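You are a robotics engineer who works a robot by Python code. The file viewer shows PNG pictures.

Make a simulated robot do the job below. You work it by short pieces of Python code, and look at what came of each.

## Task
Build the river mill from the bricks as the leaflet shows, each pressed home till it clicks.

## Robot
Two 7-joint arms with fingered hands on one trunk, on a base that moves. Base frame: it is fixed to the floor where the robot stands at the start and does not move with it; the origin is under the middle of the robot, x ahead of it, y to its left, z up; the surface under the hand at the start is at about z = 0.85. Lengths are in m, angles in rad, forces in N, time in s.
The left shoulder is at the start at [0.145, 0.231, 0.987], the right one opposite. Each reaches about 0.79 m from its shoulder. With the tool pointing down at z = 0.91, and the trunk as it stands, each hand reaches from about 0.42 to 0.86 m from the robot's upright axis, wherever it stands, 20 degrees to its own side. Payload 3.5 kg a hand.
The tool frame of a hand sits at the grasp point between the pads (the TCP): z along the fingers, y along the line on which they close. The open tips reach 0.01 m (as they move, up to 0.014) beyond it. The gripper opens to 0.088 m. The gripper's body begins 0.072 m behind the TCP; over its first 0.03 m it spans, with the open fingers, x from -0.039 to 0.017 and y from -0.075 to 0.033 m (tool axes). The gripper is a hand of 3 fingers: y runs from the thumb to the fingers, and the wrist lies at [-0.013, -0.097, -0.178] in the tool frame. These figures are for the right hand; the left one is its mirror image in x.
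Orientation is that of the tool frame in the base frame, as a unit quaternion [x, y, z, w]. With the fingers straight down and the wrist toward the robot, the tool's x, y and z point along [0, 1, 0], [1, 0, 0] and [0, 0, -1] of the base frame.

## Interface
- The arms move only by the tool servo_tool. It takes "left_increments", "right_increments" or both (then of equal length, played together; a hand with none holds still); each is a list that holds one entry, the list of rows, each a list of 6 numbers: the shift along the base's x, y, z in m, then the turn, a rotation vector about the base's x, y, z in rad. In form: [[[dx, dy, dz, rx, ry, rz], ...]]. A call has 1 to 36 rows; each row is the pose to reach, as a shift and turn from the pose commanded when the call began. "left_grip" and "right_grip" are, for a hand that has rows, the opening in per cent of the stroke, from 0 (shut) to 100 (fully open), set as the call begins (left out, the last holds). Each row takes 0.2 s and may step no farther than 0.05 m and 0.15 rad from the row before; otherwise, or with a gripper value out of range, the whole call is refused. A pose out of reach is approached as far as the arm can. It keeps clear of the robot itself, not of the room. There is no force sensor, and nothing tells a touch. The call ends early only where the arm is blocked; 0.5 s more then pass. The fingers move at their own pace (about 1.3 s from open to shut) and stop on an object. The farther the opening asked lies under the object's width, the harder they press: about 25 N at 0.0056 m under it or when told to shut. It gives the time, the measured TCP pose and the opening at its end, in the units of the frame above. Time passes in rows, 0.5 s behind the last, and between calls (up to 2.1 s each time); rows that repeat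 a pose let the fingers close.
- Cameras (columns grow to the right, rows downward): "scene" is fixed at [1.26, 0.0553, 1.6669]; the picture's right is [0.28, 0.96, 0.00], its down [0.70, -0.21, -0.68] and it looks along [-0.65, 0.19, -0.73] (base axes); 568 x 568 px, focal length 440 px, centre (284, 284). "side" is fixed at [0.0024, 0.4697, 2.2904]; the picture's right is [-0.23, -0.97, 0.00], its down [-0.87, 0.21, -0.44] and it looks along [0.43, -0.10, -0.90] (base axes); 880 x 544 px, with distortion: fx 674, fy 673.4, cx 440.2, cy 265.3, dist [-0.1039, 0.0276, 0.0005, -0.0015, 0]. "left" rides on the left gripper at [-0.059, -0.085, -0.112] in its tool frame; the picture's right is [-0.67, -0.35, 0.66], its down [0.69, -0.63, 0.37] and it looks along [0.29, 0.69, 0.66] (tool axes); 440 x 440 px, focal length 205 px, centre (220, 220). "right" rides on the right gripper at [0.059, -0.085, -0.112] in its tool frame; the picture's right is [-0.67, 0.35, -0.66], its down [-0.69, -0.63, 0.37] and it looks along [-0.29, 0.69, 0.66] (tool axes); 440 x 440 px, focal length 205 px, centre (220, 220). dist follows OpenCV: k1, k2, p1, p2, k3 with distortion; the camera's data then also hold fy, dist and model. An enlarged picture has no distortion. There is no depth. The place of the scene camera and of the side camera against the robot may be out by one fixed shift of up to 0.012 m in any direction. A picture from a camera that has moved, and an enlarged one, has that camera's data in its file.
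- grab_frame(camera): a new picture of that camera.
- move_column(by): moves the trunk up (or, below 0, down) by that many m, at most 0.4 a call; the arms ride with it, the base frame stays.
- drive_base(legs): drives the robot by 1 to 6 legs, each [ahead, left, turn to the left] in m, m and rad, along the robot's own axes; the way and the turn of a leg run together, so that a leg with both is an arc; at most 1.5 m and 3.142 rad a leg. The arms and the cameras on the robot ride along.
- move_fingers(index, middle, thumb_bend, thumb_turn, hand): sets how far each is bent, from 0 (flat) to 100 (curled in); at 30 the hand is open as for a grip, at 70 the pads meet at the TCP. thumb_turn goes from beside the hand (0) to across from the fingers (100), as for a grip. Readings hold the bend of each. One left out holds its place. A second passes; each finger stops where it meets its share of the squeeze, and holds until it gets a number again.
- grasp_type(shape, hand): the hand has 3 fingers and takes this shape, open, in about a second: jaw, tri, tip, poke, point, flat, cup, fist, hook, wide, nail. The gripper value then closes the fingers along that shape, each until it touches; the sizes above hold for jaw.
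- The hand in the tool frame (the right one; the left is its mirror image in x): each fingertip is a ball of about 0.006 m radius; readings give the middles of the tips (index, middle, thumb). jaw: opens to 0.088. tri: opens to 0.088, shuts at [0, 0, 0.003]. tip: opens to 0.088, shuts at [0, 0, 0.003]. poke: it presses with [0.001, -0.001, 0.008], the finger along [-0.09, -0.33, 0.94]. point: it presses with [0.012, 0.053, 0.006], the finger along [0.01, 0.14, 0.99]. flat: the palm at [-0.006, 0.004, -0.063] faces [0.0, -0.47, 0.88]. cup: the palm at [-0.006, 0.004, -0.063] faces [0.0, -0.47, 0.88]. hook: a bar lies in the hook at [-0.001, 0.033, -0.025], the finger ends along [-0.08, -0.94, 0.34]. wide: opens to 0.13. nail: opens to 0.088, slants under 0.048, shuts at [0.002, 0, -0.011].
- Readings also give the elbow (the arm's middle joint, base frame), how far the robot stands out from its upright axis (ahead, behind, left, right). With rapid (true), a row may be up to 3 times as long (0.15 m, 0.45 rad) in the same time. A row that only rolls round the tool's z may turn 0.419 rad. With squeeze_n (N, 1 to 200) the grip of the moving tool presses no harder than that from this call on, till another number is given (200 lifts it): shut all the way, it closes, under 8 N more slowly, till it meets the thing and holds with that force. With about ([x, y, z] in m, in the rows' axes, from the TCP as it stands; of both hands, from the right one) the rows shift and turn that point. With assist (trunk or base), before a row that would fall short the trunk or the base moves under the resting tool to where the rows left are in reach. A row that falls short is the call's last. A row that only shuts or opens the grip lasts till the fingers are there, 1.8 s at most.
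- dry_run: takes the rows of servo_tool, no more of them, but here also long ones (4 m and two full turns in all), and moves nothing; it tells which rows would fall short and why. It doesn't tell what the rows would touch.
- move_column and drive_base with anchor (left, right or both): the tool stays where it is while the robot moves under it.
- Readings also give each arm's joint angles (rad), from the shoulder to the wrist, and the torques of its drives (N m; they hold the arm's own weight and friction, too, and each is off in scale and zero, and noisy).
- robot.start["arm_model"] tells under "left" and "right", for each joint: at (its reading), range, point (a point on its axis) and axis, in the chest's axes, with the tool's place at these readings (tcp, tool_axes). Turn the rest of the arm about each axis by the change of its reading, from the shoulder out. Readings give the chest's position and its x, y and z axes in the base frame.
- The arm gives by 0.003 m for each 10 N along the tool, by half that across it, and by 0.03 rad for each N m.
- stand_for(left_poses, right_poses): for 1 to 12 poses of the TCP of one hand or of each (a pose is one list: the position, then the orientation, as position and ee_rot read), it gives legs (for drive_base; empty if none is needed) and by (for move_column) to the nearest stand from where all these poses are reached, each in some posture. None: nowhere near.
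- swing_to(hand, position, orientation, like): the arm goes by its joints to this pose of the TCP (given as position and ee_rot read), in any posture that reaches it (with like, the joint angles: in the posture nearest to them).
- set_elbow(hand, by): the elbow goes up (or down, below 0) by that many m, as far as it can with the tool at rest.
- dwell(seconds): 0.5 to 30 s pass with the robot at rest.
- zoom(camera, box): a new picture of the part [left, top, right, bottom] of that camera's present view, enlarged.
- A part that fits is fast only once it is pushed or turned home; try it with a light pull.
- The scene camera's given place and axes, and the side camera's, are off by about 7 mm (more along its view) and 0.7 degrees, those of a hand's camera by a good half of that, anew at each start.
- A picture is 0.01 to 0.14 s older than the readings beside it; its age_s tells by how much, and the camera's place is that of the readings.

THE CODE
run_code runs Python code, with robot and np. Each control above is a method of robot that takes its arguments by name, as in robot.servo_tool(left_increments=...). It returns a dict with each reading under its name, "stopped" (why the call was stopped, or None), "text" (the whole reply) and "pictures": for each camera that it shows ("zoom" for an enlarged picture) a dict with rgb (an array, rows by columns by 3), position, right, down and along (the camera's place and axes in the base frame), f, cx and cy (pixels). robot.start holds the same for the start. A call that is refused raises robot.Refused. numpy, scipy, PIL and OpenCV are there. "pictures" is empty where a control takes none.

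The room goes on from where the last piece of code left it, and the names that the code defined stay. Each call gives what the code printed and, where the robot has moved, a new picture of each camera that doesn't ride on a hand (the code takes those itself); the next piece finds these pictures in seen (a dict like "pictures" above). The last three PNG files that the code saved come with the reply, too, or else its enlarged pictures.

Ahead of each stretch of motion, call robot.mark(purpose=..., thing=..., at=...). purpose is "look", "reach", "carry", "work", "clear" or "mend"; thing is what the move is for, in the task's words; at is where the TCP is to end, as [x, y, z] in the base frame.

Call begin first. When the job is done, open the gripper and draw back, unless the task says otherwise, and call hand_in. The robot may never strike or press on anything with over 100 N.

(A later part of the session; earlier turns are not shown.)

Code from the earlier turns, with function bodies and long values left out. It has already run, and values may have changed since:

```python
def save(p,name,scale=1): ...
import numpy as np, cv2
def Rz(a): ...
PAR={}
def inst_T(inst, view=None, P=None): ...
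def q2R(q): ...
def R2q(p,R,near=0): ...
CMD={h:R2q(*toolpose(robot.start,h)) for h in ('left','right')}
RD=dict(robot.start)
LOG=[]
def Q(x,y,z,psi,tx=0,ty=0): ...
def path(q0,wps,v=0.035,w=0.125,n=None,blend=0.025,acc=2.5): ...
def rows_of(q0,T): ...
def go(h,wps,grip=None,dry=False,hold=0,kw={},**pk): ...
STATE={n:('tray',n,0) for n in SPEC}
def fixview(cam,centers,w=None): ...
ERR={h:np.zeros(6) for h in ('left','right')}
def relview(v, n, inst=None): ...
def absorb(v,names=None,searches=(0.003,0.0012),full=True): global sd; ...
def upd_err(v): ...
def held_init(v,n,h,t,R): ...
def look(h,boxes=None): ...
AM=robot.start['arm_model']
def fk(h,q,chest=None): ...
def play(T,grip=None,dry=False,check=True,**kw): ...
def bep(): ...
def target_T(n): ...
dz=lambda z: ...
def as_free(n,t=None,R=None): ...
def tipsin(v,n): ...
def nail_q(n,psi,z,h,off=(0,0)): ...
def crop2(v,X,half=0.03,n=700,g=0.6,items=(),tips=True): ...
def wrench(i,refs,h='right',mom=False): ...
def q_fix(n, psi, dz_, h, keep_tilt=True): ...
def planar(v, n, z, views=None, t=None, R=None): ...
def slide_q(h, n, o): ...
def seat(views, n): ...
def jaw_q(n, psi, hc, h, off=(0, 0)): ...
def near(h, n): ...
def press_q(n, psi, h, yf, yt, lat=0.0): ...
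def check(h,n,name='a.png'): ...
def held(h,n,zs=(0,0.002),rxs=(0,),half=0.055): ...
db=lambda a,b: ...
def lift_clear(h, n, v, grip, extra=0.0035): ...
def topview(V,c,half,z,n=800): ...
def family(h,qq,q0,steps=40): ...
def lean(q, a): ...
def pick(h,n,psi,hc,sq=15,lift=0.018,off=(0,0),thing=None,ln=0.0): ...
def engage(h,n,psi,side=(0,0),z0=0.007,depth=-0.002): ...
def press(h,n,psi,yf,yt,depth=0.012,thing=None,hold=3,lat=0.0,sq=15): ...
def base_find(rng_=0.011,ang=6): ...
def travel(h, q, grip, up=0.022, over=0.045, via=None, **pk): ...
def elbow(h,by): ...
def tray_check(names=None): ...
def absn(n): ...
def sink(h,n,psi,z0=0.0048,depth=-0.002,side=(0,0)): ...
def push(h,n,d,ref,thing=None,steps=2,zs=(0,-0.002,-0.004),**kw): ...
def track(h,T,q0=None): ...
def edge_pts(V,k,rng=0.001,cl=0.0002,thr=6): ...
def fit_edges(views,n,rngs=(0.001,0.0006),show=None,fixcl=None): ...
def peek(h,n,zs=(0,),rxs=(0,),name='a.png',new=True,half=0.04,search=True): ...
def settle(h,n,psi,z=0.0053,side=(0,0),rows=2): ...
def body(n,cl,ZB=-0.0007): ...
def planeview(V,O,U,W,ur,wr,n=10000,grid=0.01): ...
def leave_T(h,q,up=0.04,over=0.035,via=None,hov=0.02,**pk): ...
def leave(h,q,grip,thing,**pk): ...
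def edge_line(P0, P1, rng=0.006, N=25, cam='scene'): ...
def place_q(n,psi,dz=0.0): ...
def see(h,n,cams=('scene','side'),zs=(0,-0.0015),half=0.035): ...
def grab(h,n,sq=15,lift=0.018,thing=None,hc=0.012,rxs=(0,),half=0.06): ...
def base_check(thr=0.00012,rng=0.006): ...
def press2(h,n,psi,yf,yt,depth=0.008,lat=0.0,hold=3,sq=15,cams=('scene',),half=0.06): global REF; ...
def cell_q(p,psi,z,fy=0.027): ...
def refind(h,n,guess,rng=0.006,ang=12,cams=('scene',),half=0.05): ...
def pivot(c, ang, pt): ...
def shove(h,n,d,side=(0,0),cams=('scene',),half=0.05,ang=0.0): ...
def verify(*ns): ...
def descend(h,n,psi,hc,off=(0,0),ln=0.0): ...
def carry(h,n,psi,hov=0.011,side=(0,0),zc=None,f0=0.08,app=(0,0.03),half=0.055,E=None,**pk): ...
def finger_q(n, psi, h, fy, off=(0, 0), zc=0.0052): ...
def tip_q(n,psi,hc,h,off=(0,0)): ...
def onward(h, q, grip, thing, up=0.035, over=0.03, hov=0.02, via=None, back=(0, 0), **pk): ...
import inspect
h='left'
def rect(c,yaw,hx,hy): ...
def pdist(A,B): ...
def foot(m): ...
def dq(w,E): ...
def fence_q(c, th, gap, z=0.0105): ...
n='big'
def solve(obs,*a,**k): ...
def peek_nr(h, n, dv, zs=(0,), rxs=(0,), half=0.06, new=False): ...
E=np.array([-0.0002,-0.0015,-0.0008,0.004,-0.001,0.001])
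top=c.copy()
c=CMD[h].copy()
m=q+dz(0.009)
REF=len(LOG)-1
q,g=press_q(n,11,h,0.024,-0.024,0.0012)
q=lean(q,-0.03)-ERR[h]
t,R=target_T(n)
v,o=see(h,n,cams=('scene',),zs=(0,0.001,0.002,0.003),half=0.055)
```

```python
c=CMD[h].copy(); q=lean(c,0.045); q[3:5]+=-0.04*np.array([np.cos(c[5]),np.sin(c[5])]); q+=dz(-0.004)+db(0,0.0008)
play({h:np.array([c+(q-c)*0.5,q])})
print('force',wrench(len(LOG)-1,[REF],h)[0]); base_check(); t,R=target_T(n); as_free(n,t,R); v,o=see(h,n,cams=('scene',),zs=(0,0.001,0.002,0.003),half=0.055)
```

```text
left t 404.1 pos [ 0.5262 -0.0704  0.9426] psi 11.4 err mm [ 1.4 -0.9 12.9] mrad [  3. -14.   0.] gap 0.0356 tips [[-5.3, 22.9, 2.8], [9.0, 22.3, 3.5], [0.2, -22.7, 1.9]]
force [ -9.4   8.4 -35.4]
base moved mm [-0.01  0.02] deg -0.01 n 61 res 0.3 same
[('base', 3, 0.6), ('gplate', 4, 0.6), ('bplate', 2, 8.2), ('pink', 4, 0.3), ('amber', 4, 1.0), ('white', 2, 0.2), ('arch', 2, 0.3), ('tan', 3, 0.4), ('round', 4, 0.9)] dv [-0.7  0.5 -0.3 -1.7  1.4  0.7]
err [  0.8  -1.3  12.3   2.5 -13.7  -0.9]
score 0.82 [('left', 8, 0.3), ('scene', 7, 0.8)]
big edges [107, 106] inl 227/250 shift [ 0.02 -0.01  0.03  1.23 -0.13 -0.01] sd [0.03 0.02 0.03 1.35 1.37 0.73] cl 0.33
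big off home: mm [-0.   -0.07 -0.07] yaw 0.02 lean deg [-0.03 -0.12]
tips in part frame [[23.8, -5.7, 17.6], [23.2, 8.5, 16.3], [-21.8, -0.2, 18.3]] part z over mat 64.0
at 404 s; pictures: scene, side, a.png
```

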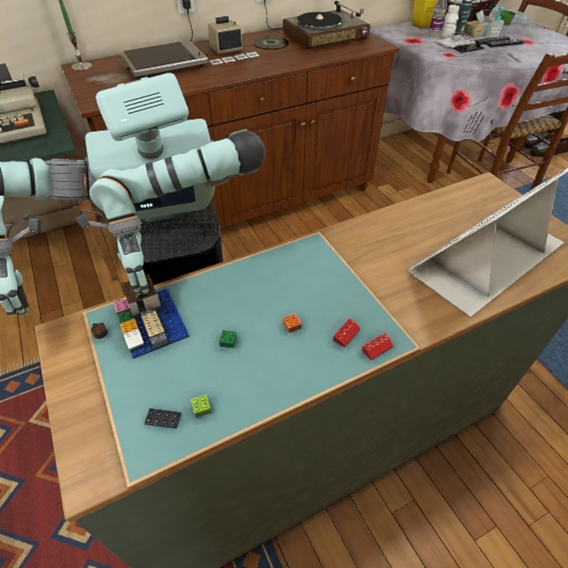

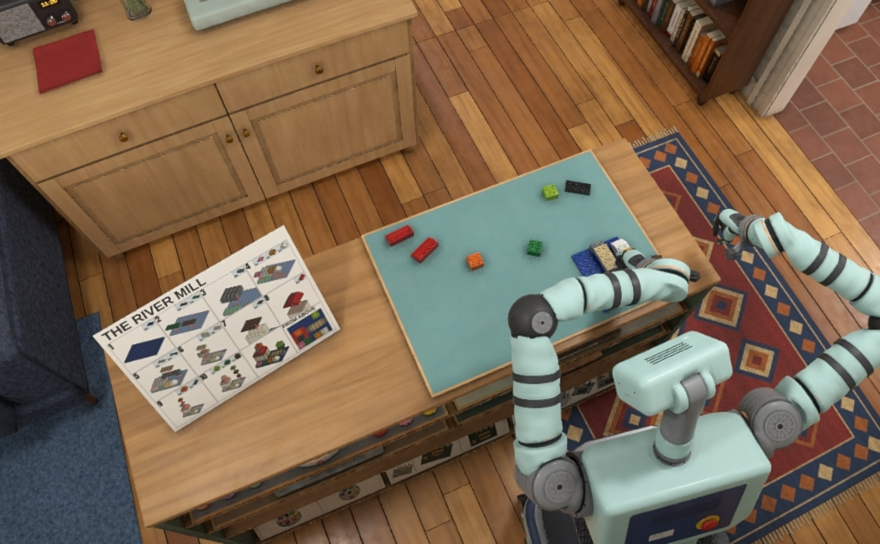

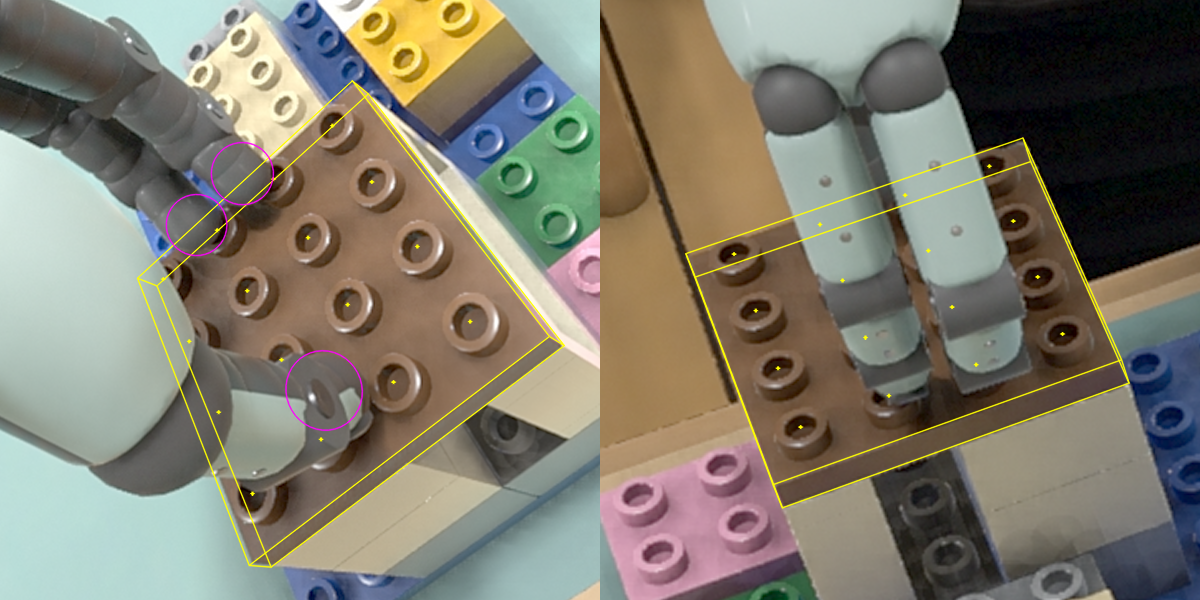

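```python
STATE['big']=('on','big',bep())
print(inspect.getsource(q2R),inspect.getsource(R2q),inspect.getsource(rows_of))
def roll(q,a):
    # leans the hand's top toward its +x side by a
    q=q.copy(); q[3:5]+=a*np.array([-np.cos(q[5]),-np.sin(q[5])]); return q
def ends_q(n,psi,y,hh,a=0.0):
    t,R=inst_T(STATE[n]); yaw=np.degrees(np.arctan2(R[1,0],R[0,0])); ps=yaw+180*np.round((psi-yaw)/180)
    q=roll(Q(0,0,0,ps),a); q[:3]=t+R@[0,y,hh]-q2R(q)@[0,0,0.003]; return q
print(np.array(AM['left']['range']).round(2).tolist())
for a in (0.3,0.38,0.45,0.52):
    q=ends_q('red1',106,0.004,0.011,a); c=CMD[h]
    T=path(c,[c+dz(0.04),q+dz(0.05),q]); tr=track(h,T)
    print(a,len(T),'elbow',tr[-1][1].round(3),'min z %.3f'%min(e[2] for _,e,m,j in tr),'margin %.2f'%min(m for _,e,m,j in tr),tr[-1][0].round(2))
    idx=np.unique(np.linspace(0,len(T)-1,min(len(T),36)).round().astype(int)); r=robot.dry_run(left_increments=[rows_of(c,T[idx])]); print([(k,v) for k,v in r.items() if 'short' in k] or 'ok')
```

```text
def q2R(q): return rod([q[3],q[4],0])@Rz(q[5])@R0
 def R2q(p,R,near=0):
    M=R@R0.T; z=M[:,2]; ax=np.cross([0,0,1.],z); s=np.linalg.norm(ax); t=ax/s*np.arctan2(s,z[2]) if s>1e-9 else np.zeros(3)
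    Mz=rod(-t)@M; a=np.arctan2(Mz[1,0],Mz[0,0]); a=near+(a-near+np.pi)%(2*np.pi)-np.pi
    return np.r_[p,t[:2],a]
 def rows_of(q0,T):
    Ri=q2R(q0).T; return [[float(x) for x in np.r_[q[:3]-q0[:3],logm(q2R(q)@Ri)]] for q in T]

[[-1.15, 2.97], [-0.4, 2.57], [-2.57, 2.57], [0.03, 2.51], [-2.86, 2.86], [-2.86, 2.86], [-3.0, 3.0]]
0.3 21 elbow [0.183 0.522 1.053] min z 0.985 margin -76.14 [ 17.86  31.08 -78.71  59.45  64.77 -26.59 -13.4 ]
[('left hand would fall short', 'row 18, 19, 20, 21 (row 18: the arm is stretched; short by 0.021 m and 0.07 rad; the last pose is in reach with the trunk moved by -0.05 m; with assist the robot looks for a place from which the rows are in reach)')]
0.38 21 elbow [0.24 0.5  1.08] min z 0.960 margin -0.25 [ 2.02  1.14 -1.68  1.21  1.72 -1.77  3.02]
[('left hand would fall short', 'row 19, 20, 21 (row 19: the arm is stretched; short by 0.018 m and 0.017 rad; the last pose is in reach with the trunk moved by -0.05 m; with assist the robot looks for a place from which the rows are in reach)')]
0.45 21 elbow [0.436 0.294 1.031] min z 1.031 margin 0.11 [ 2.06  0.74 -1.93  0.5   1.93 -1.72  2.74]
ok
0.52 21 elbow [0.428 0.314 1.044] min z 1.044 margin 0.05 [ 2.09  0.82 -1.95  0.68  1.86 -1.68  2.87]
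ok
at 404 s; pictures: scene, side
```

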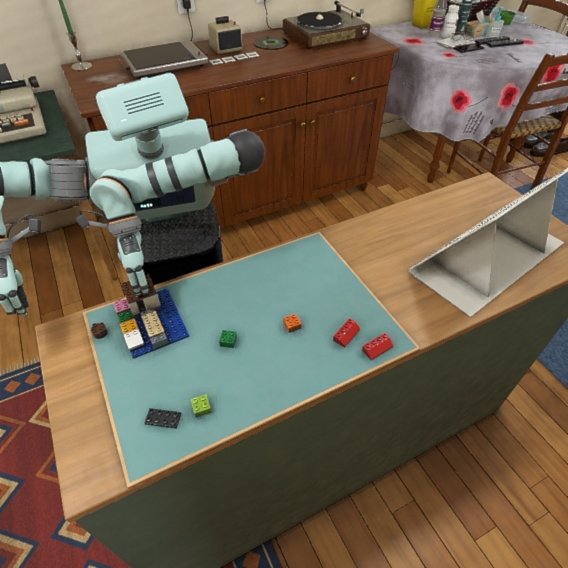

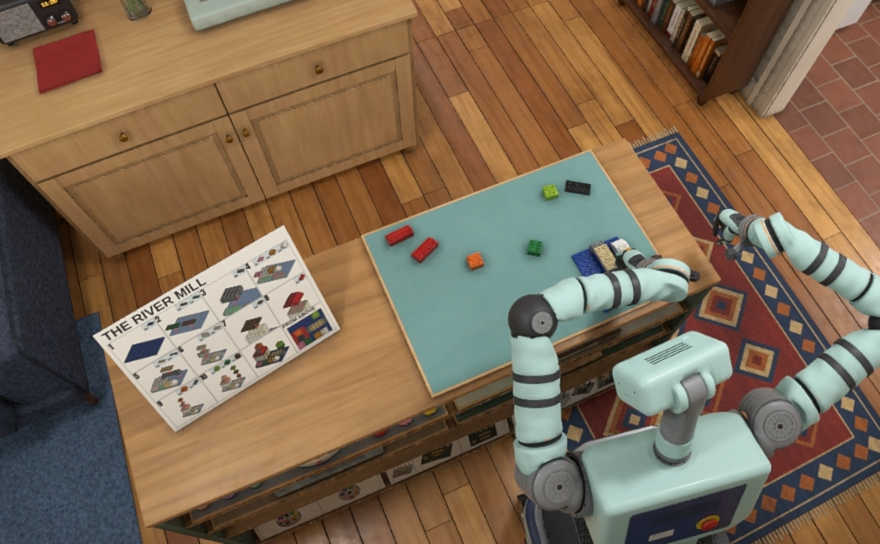

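```python
def check_way(h,T,q0=None,show=4):
    tr=track(h,T,q0); print('rows',len(T),'elbow min %.3f'%min(e[2] for _,e,m,j in tr),'margin',min((round(m,2),j) for _,e,m,j in tr))
    for i in list(range(0,len(T),show))+[len(T)-1]: print('  ',i,T[i].round(2),tr[i][0].round(2),tr[i][1].round(2))
    return tr
a=0.47; q=ends_q('red1',106,0.004,0.011,a); c=CMD[h]
T=path(c,[c+dz(0.04),q+dz(0.04),q]); tr=check_way(h,T)
t,R=target_T('red1'); yaw=np.degrees(np.arctan2(R[1,0],R[0,0])); print(yaw)
qp=roll(Q(0,0,0,yaw),a); qp[:3]=t+R@[0,0.004,0.011]-q2R(qp)@[0,0,0.003]
def yawpath(c,wps,a,**pk):
    # keeps the sideways lean a fixed to the hand while the heading turns
    z=lambda q:roll(q,-a); T=path(z(c),[z(w) for w in wps],**pk); return np.array([roll(q,a) for q in T])
T2=yawpath(q,[q+dz(0.03),qp+dz(0.025),qp],a); tr2=check_way(h,T2,tr[-1][0])
TT=np.vstack([T,T2]); idx=np.unique(np.linspace(0,len(TT)-1,36).round().astype(int)); r=robot.dry_run(left_increments=[rows_of(c,TT[idx])]); print([(k,v) for k,v in r.items() if 'short' in k] or 'ok')
```

```text
rows 21 elbow min 1.035 margin (np.float64(0.09), np.int64(7))
   0 [ 0.52 -0.07  0.94 -0.05  0.01  0.2 ] [ 2.47  0.59 -1.53  1.7   2.06 -1.83  2.42] [0.4  0.22 1.15]
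   4 [ 0.57  0.01  0.96 -0.02 -0.07  0.48] [ 2.53  0.73 -1.66  1.7   2.12 -1.92  2.56] [0.39 0.25 1.17]
   8 [ 0.63  0.13  0.95  0.03 -0.18  0.88] [ 2.5   0.87 -1.84  1.66  2.07 -1.97  2.77] [0.38 0.3  1.16]
   12 [ 0.69  0.24  0.93  0.07 -0.29  1.29] [ 2.41  0.94 -1.95  1.43  1.99 -1.95  2.9 ] [0.39 0.32 1.13]
   16 [ 0.76  0.36  0.92  0.11 -0.41  1.69] [ 2.24  0.89 -1.96  0.93  1.93 -1.84  2.87] [0.41 0.32 1.09]
   20 [ 0.78  0.4   0.87  0.13 -0.45  1.86] [ 2.07  0.77 -1.94  0.56  1.91 -1.71  2.78] [0.43 0.3  1.04]
   20 [ 0.78  0.4   0.87  0.13 -0.45  1.86] [ 2.07  0.77 -1.94  0.56  1.91 -1.71  2.78] [0.43 0.3  1.04]
-78.60417858301281
rows 30 elbow min 1.039 margin (np.float64(0.11), np.int64(5))
   0 [ 0.78  0.4   0.88  0.13 -0.45  1.86] [ 2.08  0.77 -1.93  0.55  1.92 -1.72  2.77] [0.43 0.3  1.04]
   4 [ 0.75  0.35  0.91 -0.05 -0.47  1.47] [ 2.26  1.08 -1.94  1.24  1.76 -1.6   2.77] [0.39 0.37 1.1 ]
   8 [ 0.71  0.27  0.92 -0.26 -0.39  0.98] [ 2.3   1.27 -1.85  1.63  1.6  -1.38  2.5 ] [0.35 0.41 1.11]
   12 [ 0.67  0.2   0.93 -0.42 -0.22  0.49] [ 2.28  1.36 -1.74  1.81  1.6  -1.13  2.06] [0.33 0.43 1.11]
   16 [ 0.63  0.13  0.94 -0.47  0.   -0.01] [ 2.24  1.35 -1.63  1.84  1.82 -0.93  1.48] [0.34 0.43 1.1 ]
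   20 [ 0.59  0.06  0.95 -0.41  0.22 -0.5 ] [ 2.15  1.22 -1.47  1.75  2.21 -0.94  0.88] [0.37 0.41 1.09]
   24 [ 0.55 -0.02  0.96 -0.26  0.39 -0.99] [ 2.09  0.97 -1.3   1.55  2.55 -1.18  0.47] [0.41 0.35 1.07]
   28 [ 0.51 -0.07  0.95 -0.09  0.46 -1.37] [ 2.07  0.72 -1.24  1.35  2.73 -1.41  0.23] [0.43 0.28 1.05]
   29 [ 0.51 -0.07  0.94 -0.09  0.46 -1.37] [ 2.06  0.72 -1.24  1.36  2.72 -1.4   0.23] [0.43 0.28 1.05]
ok
at 404 s; pictures: scene, side
```

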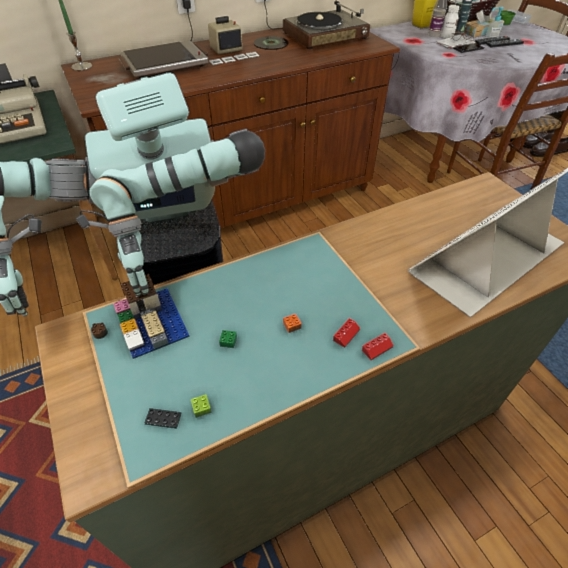

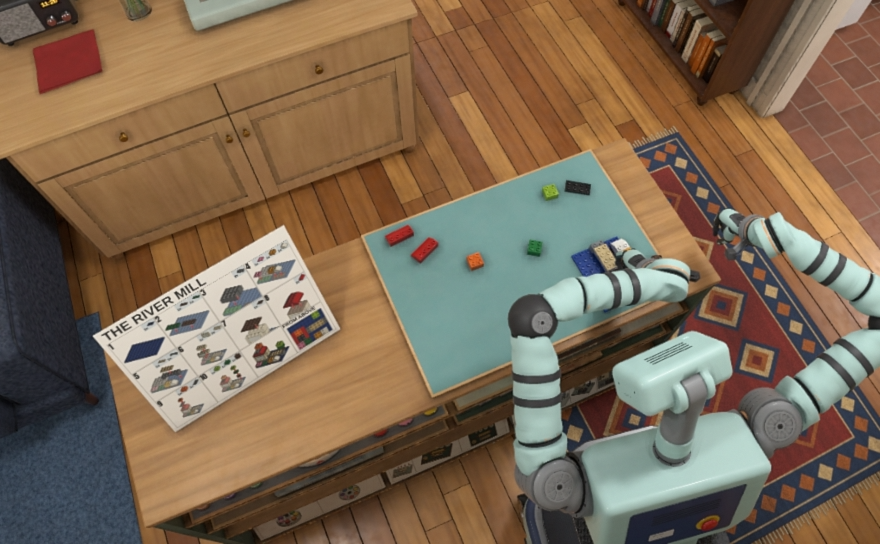

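```python
n='red1'; A1=0.47; q=ends_q(n,106,0.004,0.011,A1)-np.array([0,-0.0015,-0.001,0.003,0,0]); c=CMD[h].copy()
m=c+dz(0.04)+(q+dz(0.05)-c-dz(0.04))*0.62; m[5]=c[5]+(q[5]-c[5])*0.45
onward(h,q,86,'red roof slope',up=0.04,over=0.028,hov=0.022,via=[m])
print(RD['left_joint angles']); verify('big'); v=near(h,n)
```

```text
rows 23 elbow min 1.04 margin 0.18
DRY 23 ok
left t 405.5 pos [ 0.5366 -0.0489  0.9651] psi 14.7 err mm [-0.4 -2.  -2.3] mrad [ 3.  1. -0.] gap 0.035 tips [[-5.3, 22.9, 2.8], [8.4, 24.6, 3.8], [-0.5, -25.1, 3.6]]
left t 410.1 pos [0.7821 0.4033 0.8935] psi 106.3 err mm [ 1.6 -0.6 -0.9] mrad [-2.  7. -1.] gap 0.0773 tips [[-4.9, 44.3, 2.2], [8.8, 43.8, 4.0], [-0.1, -44.7, 3.1]]
[0.4305, 0.3029, 1.049]
[2.103, 0.791, -1.833, 0.602, 1.868, -1.827, 2.829]
base moved mm [-0.03 -0.  ] deg 0.02 n 74 res 0.4 same
big seat: z -0.12 +- 0.03 lean [ 0.06 -0.02] res [0.9 0.1 0.1 0.3 0.1 0.9 0.1 0.2 0.4 0.2 0.5 0.4 0.4 0.4 0.5 0.7 0.9 0.8
 0.5 0.6 0.9 0.5 0.8 0.3 0.6 0.9 0.7 0.6 1.2 0.5 0.7 0.3]
[('red2', 4, 0.5)] dv [-0.5  1.2 -0.7  0.8  0.1  1.2]
err [ 2.4 -1.4 -1.1 -1.   9.7 -0.9]
red1 coarse [1.0113 0.     0.     0.    ] [('left', 2, np.float64(2.3)), ('scene', 3, np.float64(1.2))] [0.7855 0.4039 1.8538]
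moved [-0.1 -0.  -2.1]
tips in part frame [[43.7, -2.4, 35.8], [43.2, 9.1, 28.1], [-45.3, 1.4, 32.9]] part z over mat 0.0
at 410 s; pictures: scene, side, a.png
```

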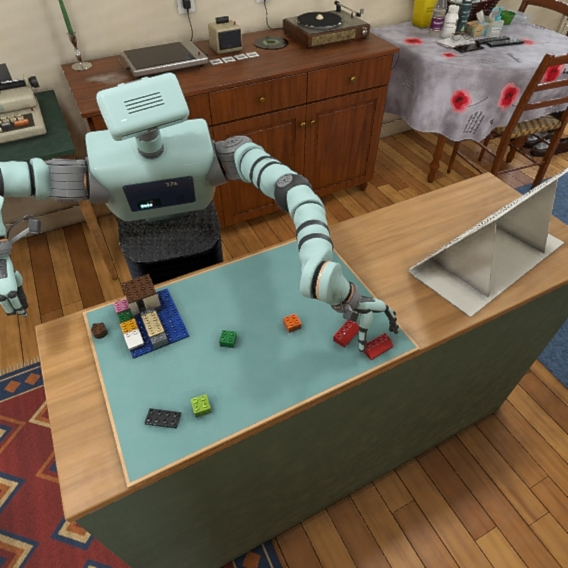

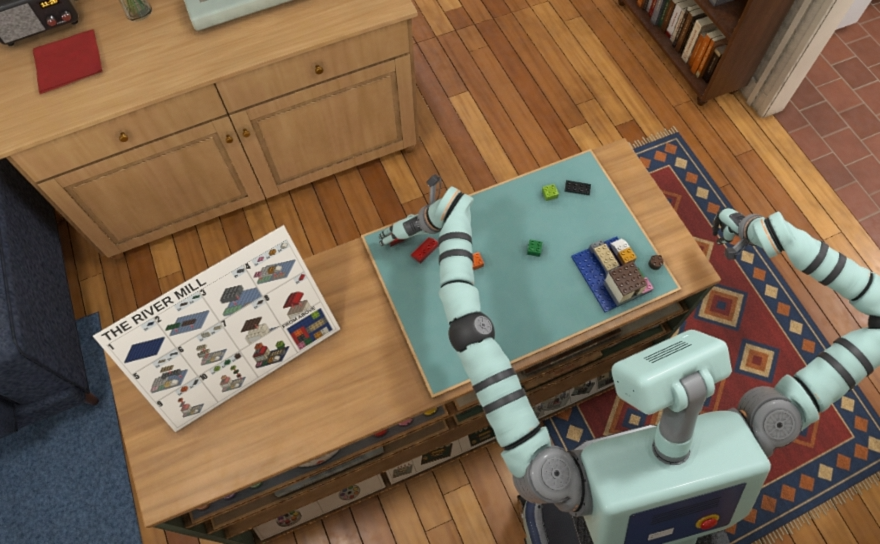

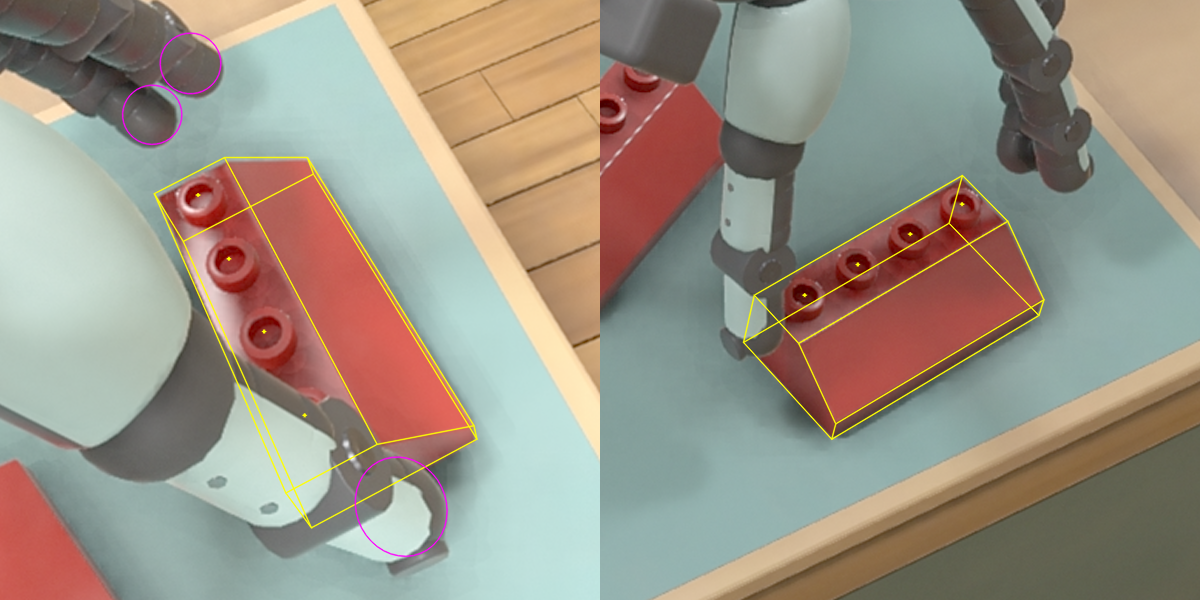

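```python
q=ends_q(n,106,0.0038,0.0115,A1)-ERR[h]; c=CMD[h].copy(); m=q.copy(); m[2]=q[2]+0.7*(c[2]-q[2]); go(h,[m,q],n=3,blend=0)
v=look(h); absorb(v,[m for m in STATE if STATE[m][0] not in('hand','free')],full=False); print('err',(upd_err(v)*1e3).round(1)); tipsin(v,n); DV0=PAR[('dv',v['id'])].copy()
t,R=inst_T(STATE[n]); V=fixview('scene',[t]); save(np.hstack([crop2(v,t+[0,0,0.01],0.06,600,items=[STATE[n]]),crop2(V,t+[0,0,0.01],0.06,600,items=[STATE[n]])]),'a.png')
```

```text
left t 411.0 pos [0.78   0.4031 0.8727] psi 106.2 err mm [ 1.8 -0.8 -0.3] mrad [-0.  7. -1.] gap 0.0773 tips [[-4.9, 44.3, 2.2], [8.8, 43.8, 4.0], [-0.1, -44.7, 3.1]]
[('red1', 3, 0.5), ('red2', 3, 0.2)] dv [-0.8  0.4 -0.2  1.4 -0.5  1.6]
err [ 1.3 -1.7  0.5  2.8  7.4  1.1]
tips in part frame [[44.3, 1.0, 16.1], [43.8, 12.3, 8.2], [-44.7, 4.6, 12.9]] part z over mat 0.0
at 411 s; pictures: scene, side, a.png
```

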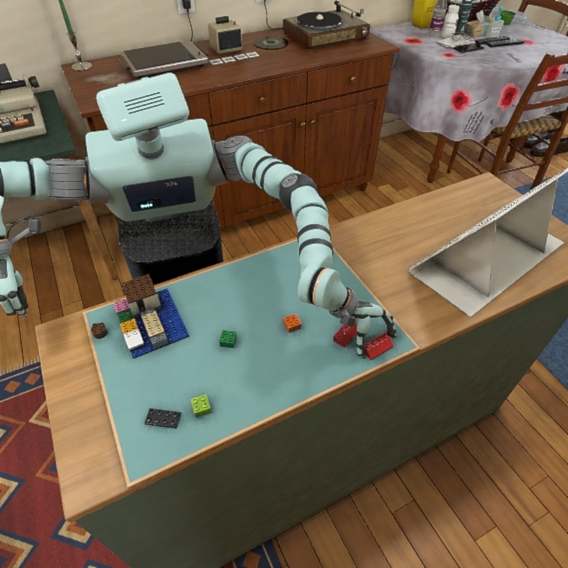

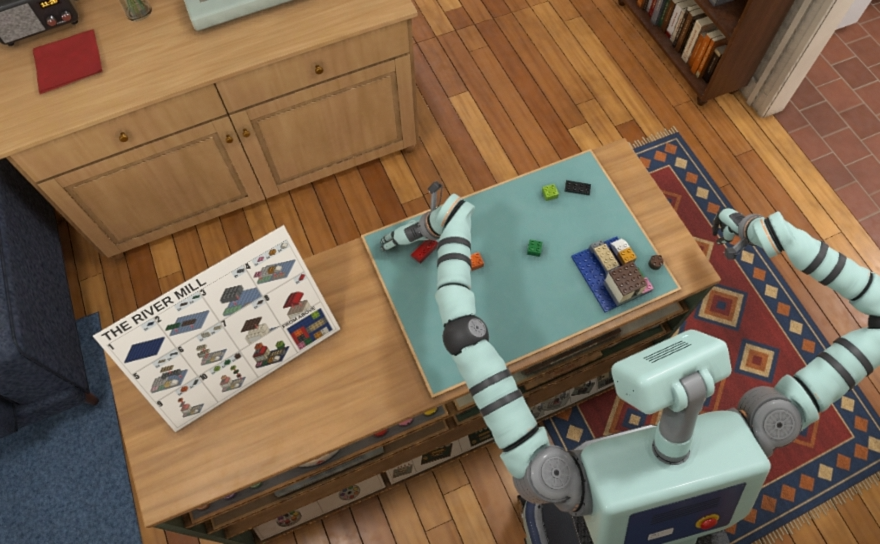

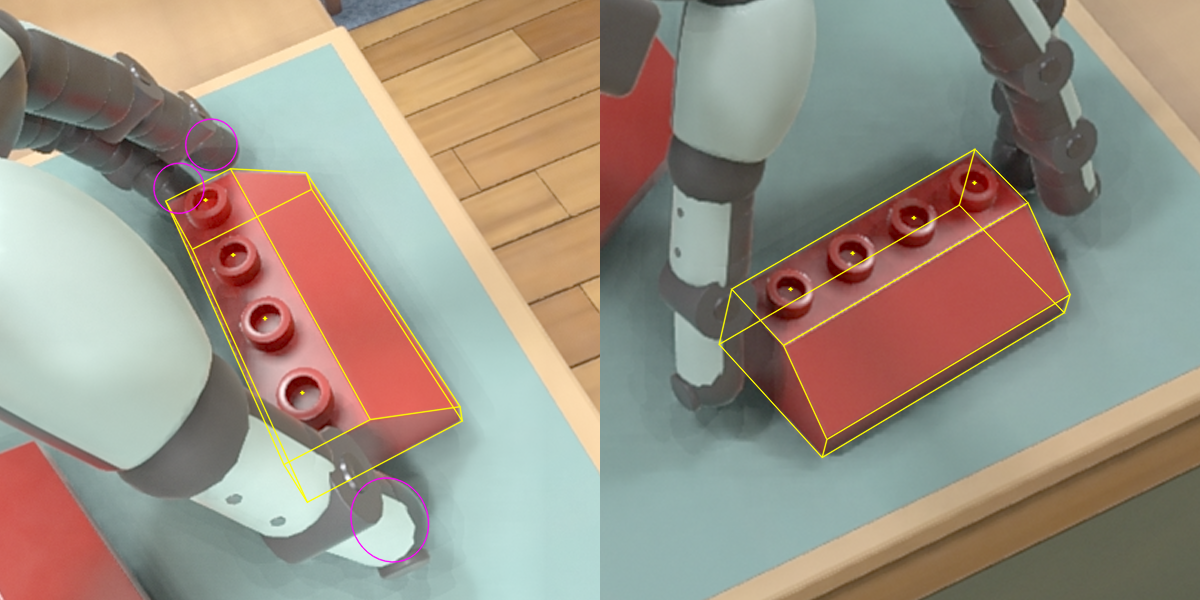

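```python
q=CMD[h]+dz(-0.002); play({h:np.array([q])})
go(h,[q],grip=0,n=1,kw=dict(squeeze_n=15))
v=look(h); absorb(v,absn(n),full=False); t,R=relview(v,n); held_init(v,n,h,t,R); v=peek(h,n,zs=(0,),new=False,half=0.06)
```

```text
left t 411.4 pos [0.7769 0.4025 0.8733] psi 106.2 err mm [-1.3 -1.4  2.3] mrad [ 2.  7. -1.] gap 0.0768 tips [[-4.9, 44.3, 2.2], [8.8, 43.8, 4.0], [-0.1, -44.7, 3.1]]
left t 412.7 pos [0.7778 0.4033 0.872 ] psi 106.2 err mm [-0.4 -0.6  1. ] mrad [ 2.  7. -1.] gap 0.0653 tips [[-5.6, 36.2, 2.9], [9.0, 38.8, 2.7], [0.4, -38.7, 2.7]]
[('red2', 3, 0.3)] dv [-1.3  1.3 -0.5  0.5  0.5  0.4]
[('red2', 3, 0.3)] dv [-1.3  1.3 -0.5  0.5  0.5  0.4]
err [ 0.5 -1.3  1.1  5.1  9.4  1.7]
search [1.1432e+00 6.0000e-04 0.0000e+00 0.0000e+00] [0 0 0 0 0 0]
red1 in hand [('left', 4, 0.8), ('scene', 4, 1.0)] t [ 0.25 -0.48 15.76] rot deg [0.34 0.05 0.11] sd [4.29 0.12 0.58] [ 0.15 10.33  0.15]
red1 edges [58, 82] inl 145/163 shift [ 0.54  0.4   0.22 -3.58 10.83  2.1 ] sd [0.13 0.08 0.07 1.99 5.85 1.73] cl 0.21
tips in part frame [[36.2, 0.7, 14.7], [38.7, 13.8, 8.1], [-38.7, 5.5, 11.8]] part z over mat -0.3
at 413 s; pictures: scene, side, a.png
```

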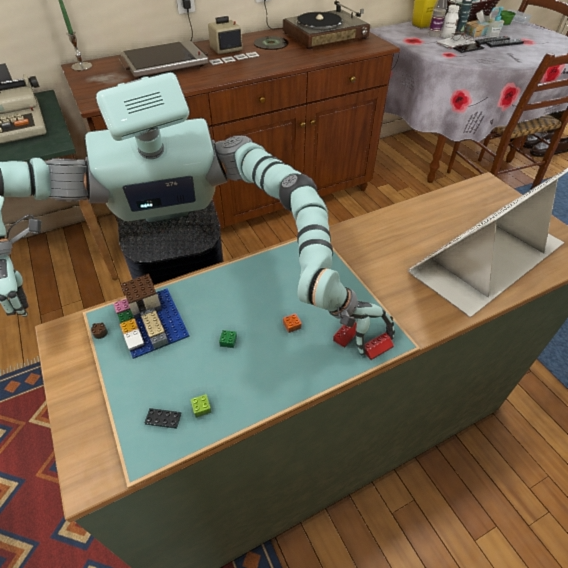

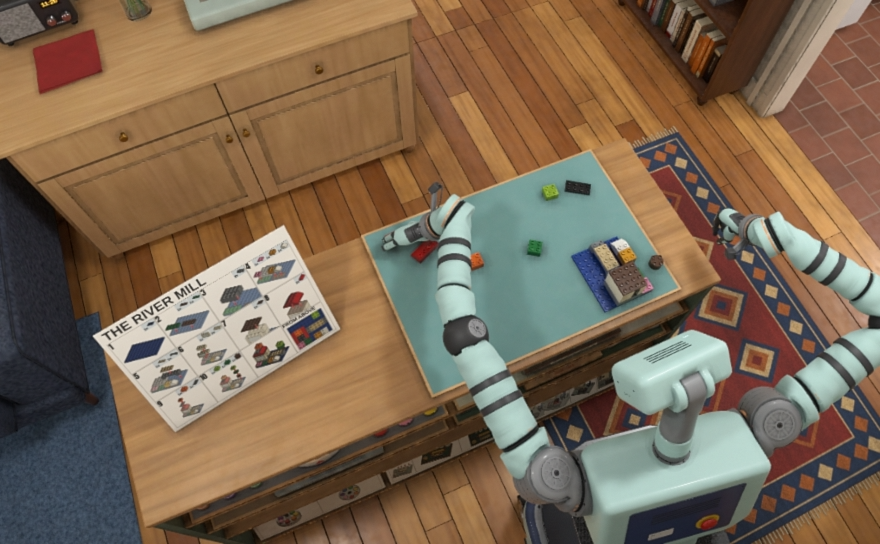

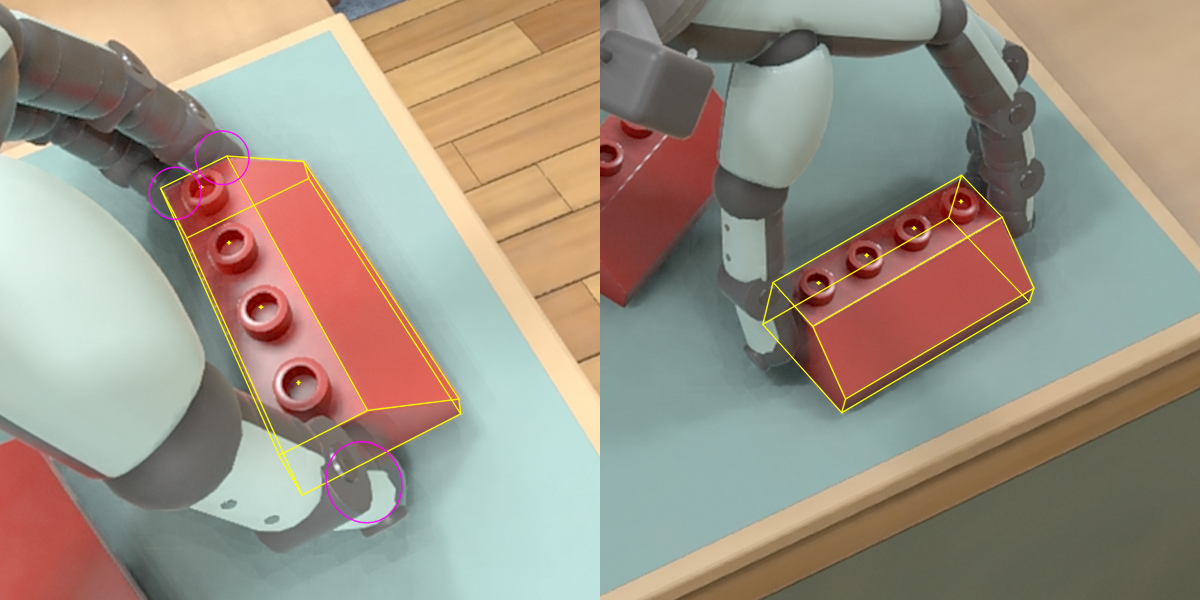

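```python
robot.mark(purpose='carry',thing='red roof slope',at=[float(x) for x in place_q(n,-78.5,0)[:3]])
def turn(q,d):
    # turns the whole hand about the vertical
    q=q.copy(); q[3:5]=Rz(d)[:2,:2]@q[3:5]; q[5]+=d; return q
c=CMD[h].copy(); T=np.array([c+dz(0.004),turn(c,-0.04)+dz(0.014),turn(c,-0.14)+dz(0.024)+[-0.003,-0.002,0,0,0,0],turn(c,-0.22)+dz(0.030)+[-0.007,-0.005,0,0,0,0]])
play({h:T}); v=peek(h,n,zs=(0,0.002),new=False,half=0.06)
```

```text
left t 413.9 pos [0.7712 0.398  0.8998] psi 93.5 err mm [ 0.  -0.9 -1.2] mrad [ 0.  5. -2.] gap 0.0602 tips [[-5.2, 34.3, 3.0], [9.9, 34.0, 2.6], [-0.4, -37.6, 2.6]]
[('red2', 4, 0.4)] dv [-0.9 -0.1 -0.5 -0.2  0.5  1.9]
err [ 0.1 -1.  -0.2  0.6  6.8  2.6]
search [ 9.573e-01 -9.000e-04 -2.100e-03  3.490e-02] [0 0 0 0 0 0]
red1 in hand [('left', 4, 0.8), ('scene', 4, 1.3)] t [-0.44 -1.47 17.06] rot deg [ 0.59  1.43 -1.42] sd [4.27 0.13 0.68] [ 0.18 10.33  0.17]
red1 edges [46, 85] inl 136/154 shift [ 2.11  0.19 -0.37 -4.05 82.6   2.15] sd [0.13 0.07 0.06 2.19 5.34 2.17] cl 0.45
tips in part frame [[35.3, 1.3, 16.0], [35.3, 14.1, 8.0], [-36.5, 6.4, 12.2]] part z over mat 27.4
at 414 s; pictures: scene, side, a.png
```

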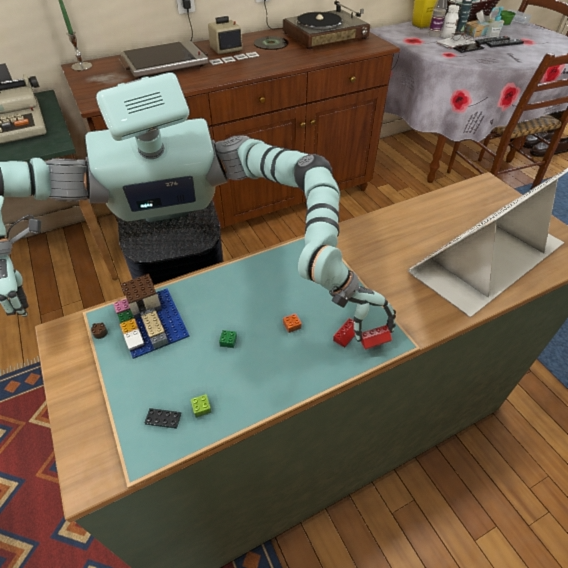

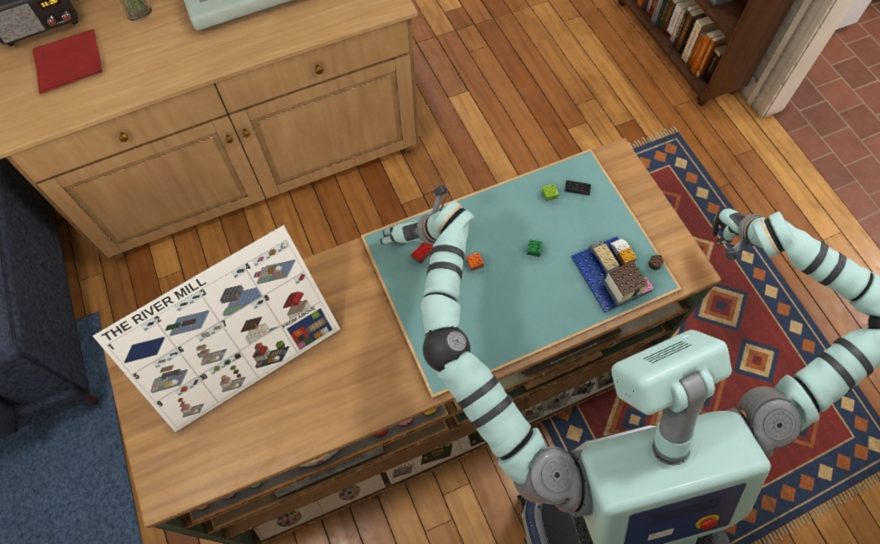

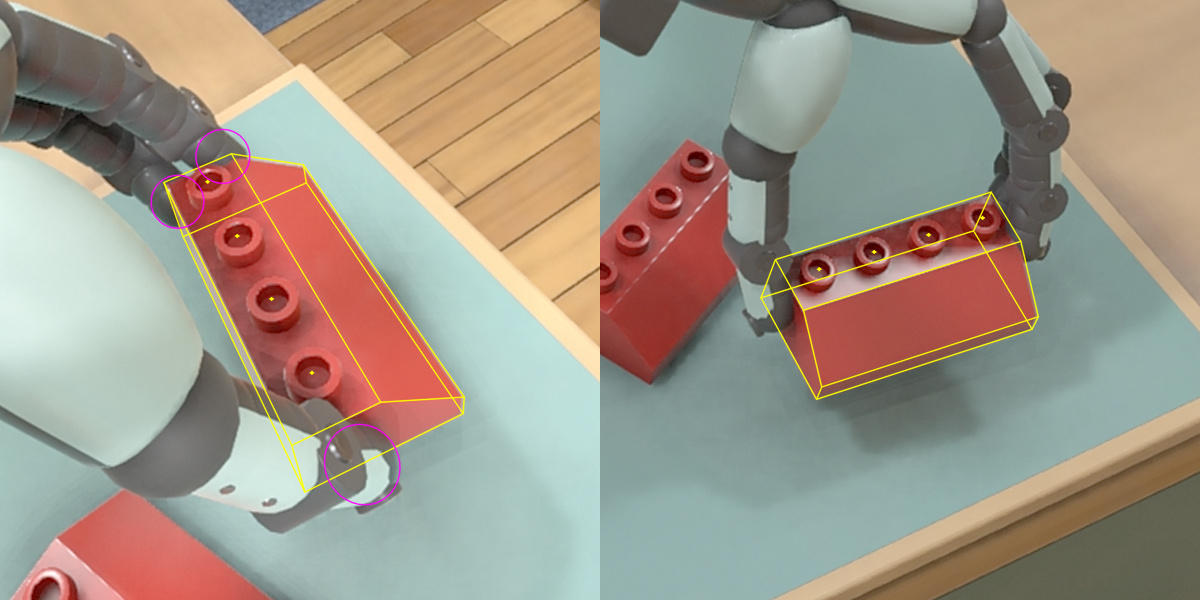

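```python
def yawpath2(c,wps,**pk):
    # tilt is interpolated in the hand's own axes while the heading turns
    def to(q): q=q.copy(); q[3:5]=Rz(-q[5])[:2,:2]@q[3:5]; return q
    def fr(q): q=q.copy(); q[3:5]=Rz(q[5])[:2,:2]@q[3:5]; return q
    return np.array([fr(q) for q in path(to(c),[to(w) for w in wps],**pk)]),to,fr
E=np.array([0.001,-0.0015,-0.001,0.002,0.003,0.0])
q=place_q(n,-78.5,0.012)-E; c=CMD[h].copy(); print(q); _,to,fr=yawpath2(c,[q])
mix=lambda f,z:fr(np.r_[(to(c)+(to(q)-to(c))*f)[:2],z,(to(c)+(to(q)-to(c))*f)[3:]])
T,_,_=yawpath2(c,[mix(0.1,c[2]+0.02),mix(0.7,q[2]+0.008),mix(0.97,q[2]+0.008),q],blend=0.015,w=0.13); tr=check_way(h,T)
idx=np.unique(np.linspace(0,len(T)-1,min(len(T),36)).round().astype(int)); r=robot.dry_run(left_increments=[rows_of(c,T[idx])]); print([(k,v) for k,v in r.items() if 'short' in k] or 'ok', np.linalg.norm(rows_of(c,T)[-1][3:]))
```

```text
[ 0.51581836 -0.07176121  0.95613831 -0.12758012  0.56290652 -1.39102473]
rows 26 elbow min 1.036 margin (np.float64(0.06), np.int64(5))
   0 [ 0.77  0.39  0.9   0.01 -0.48  1.6 ] [ 2.14  1.04 -1.81  1.02  1.72 -1.65  2.74] [0.4  0.37 1.07]
   4 [ 0.73  0.32  0.93 -0.21 -0.45  1.13] [ 2.21  1.28 -1.74  1.52  1.59 -1.48  2.54] [0.35 0.42 1.09]
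   8 [ 0.69  0.24  0.94 -0.41 -0.3   0.62] [ 2.19  1.4  -1.63  1.77  1.57 -1.2   2.13] [0.33 0.45 1.09]
   12 [ 0.64  0.16  0.95 -0.52 -0.07  0.11] [ 2.15  1.41 -1.53  1.83  1.78 -0.96  1.57] [0.33 0.45 1.09]
   16 [ 0.6   0.08  0.96 -0.51  0.2  -0.4 ] [ 2.08  1.29 -1.38  1.75  2.19 -0.94  0.95] [0.36 0.43 1.08]
   20 [ 0.56  0.    0.96 -0.36  0.43 -0.91] [ 2.01  1.03 -1.23  1.57  2.55 -1.16  0.52] [0.4  0.37 1.06]
   24 [ 0.52 -0.07  0.96 -0.14  0.56 -1.37] [ 2.02  0.71 -1.17  1.29  2.79 -1.48  0.27] [0.44 0.28 1.04]
   25 [ 0.52 -0.07  0.96 -0.13  0.56 -1.39] [ 2.02  0.68 -1.17  1.28  2.81 -1.5   0.26] [0.44 0.28 1.04]
ok 3.01938591598631
at 414 s; pictures: scene, side
```

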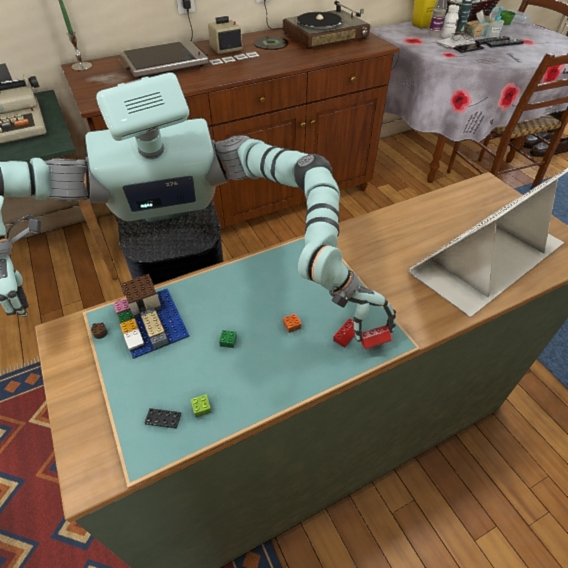

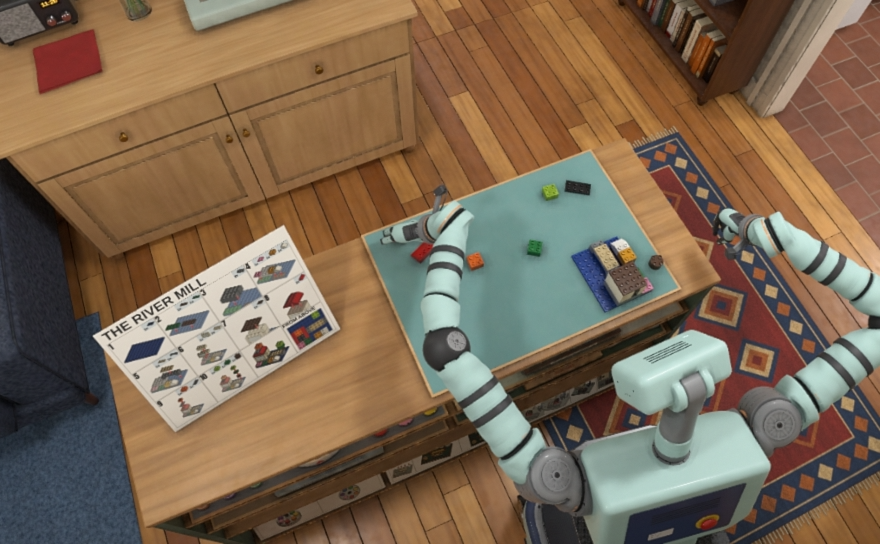

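```python
qj=tr[-1][0].copy()
for s in (1,-1):
    x=qj.copy(); prev=None
    for i in range(12):
        p,R_,pts_,axs=fk(h,x); J=np.vstack([np.cross(axs,p-pts_).T,0.3*axs.T]); nv=np.linalg.svd(J)[2][-1]
        nv=nv*np.sign(nv[4])*s if prev is None else nv*np.sign(nv@prev); prev=nv
        x=track(h,T[-1:],x+0.06*nv)[0][0]
        if i%3==2: print(s,x.round(2),fk(h,x)[2][3].round(3))
```

```text
1 [ 2.08  0.71 -1.28  1.28  2.89 -1.44  0.18] [0.437 0.277 1.053]
1 [ 2.14  0.72 -1.39  1.28  2.97 -1.39  0.11] [0.433 0.277 1.069]
1 [ 2.21  0.73 -1.5   1.28  3.06 -1.35  0.03] [0.428 0.275 1.084]
1 [ 2.27  0.73 -1.62  1.28  3.16 -1.32 -0.05] [0.423 0.271 1.099]
-1 [ 1.96  0.66 -1.05  1.28  2.73 -1.56  0.33] [0.443 0.273 1.019]
-1 [ 1.9   0.62 -0.94  1.27  2.66 -1.64  0.4 ] [0.445 0.268 1.003]
-1 [ 1.85  0.58 -0.83  1.27  2.6  -1.72  0.48] [0.446 0.261 0.986]
-1 [ 1.81  0.53 -0.72  1.27  2.54 -1.8   0.55] [0.447 0.253 0.97 ]
at 414 s; pictures: none, as the robot has not moved
```

```python
play({h:T}); print(RD['left_elbow'],RD['left_joint angles']); base_check(); v,o=held(h,n,half=0.06)
```

```text
left t 420.0 pos [ 0.5158 -0.0721  0.9545] psi -79.6 err mm [-0.  -0.3 -1.6] mrad [-3. -1.  2.] gap 0.0605 tips [[-5.3, 32.5, 4.5], [9.3, 33.8, 2.9], [-0.4, -37.6, 2.6]]
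[0.4448, 0.2586, 1.011] [1.941, 0.606, -0.99, 1.271, 2.66, -1.59, 0.396]
base moved mm [-0.05  0.  ] deg 0.00 n 66 res 0.4 same
[('base', 15, 0.6), ('amber', 1, 1.2), ('tan', 6, 0.4), ('big', 1, 1.3)] dv [-1.8  0.6 -0.2 -1.1  1.6 -0.1]
err [-0.7  0.4 -0.5 -6.2 -3.5  2.7]
search [6.27e-01 3.00e-04 3.00e-04 0.00e+00] [0.    0.    0.002 0.    0.    0.   ]
red1 in hand [('left', 4, 0.3)] t [ 1.81 -1.46 17.81] rot deg [ 0.32  6.23 -0.45] sd [4.25 1.55 1.86] [ 1.06 10.33  0.45]
red1 edges [56, 47] inl 93/118 shift [-0.04 -0.11 -0.09  2.57  0.02 -2.67] sd [0.13 0.08 0.11 2.65 7.   1.86] cl 0.20
tips in part frame [[33.8, 1.3, 15.5], [35.3, 14.4, 8.9], [-36.2, 6.5, 13.2]] part z over mat 82.1
red1 off home: mm [-1.68  2.34 11.54] yaw -0.37 lean deg [-0.35  0.67]
at 420 s; pictures: scene, side, a.png
```

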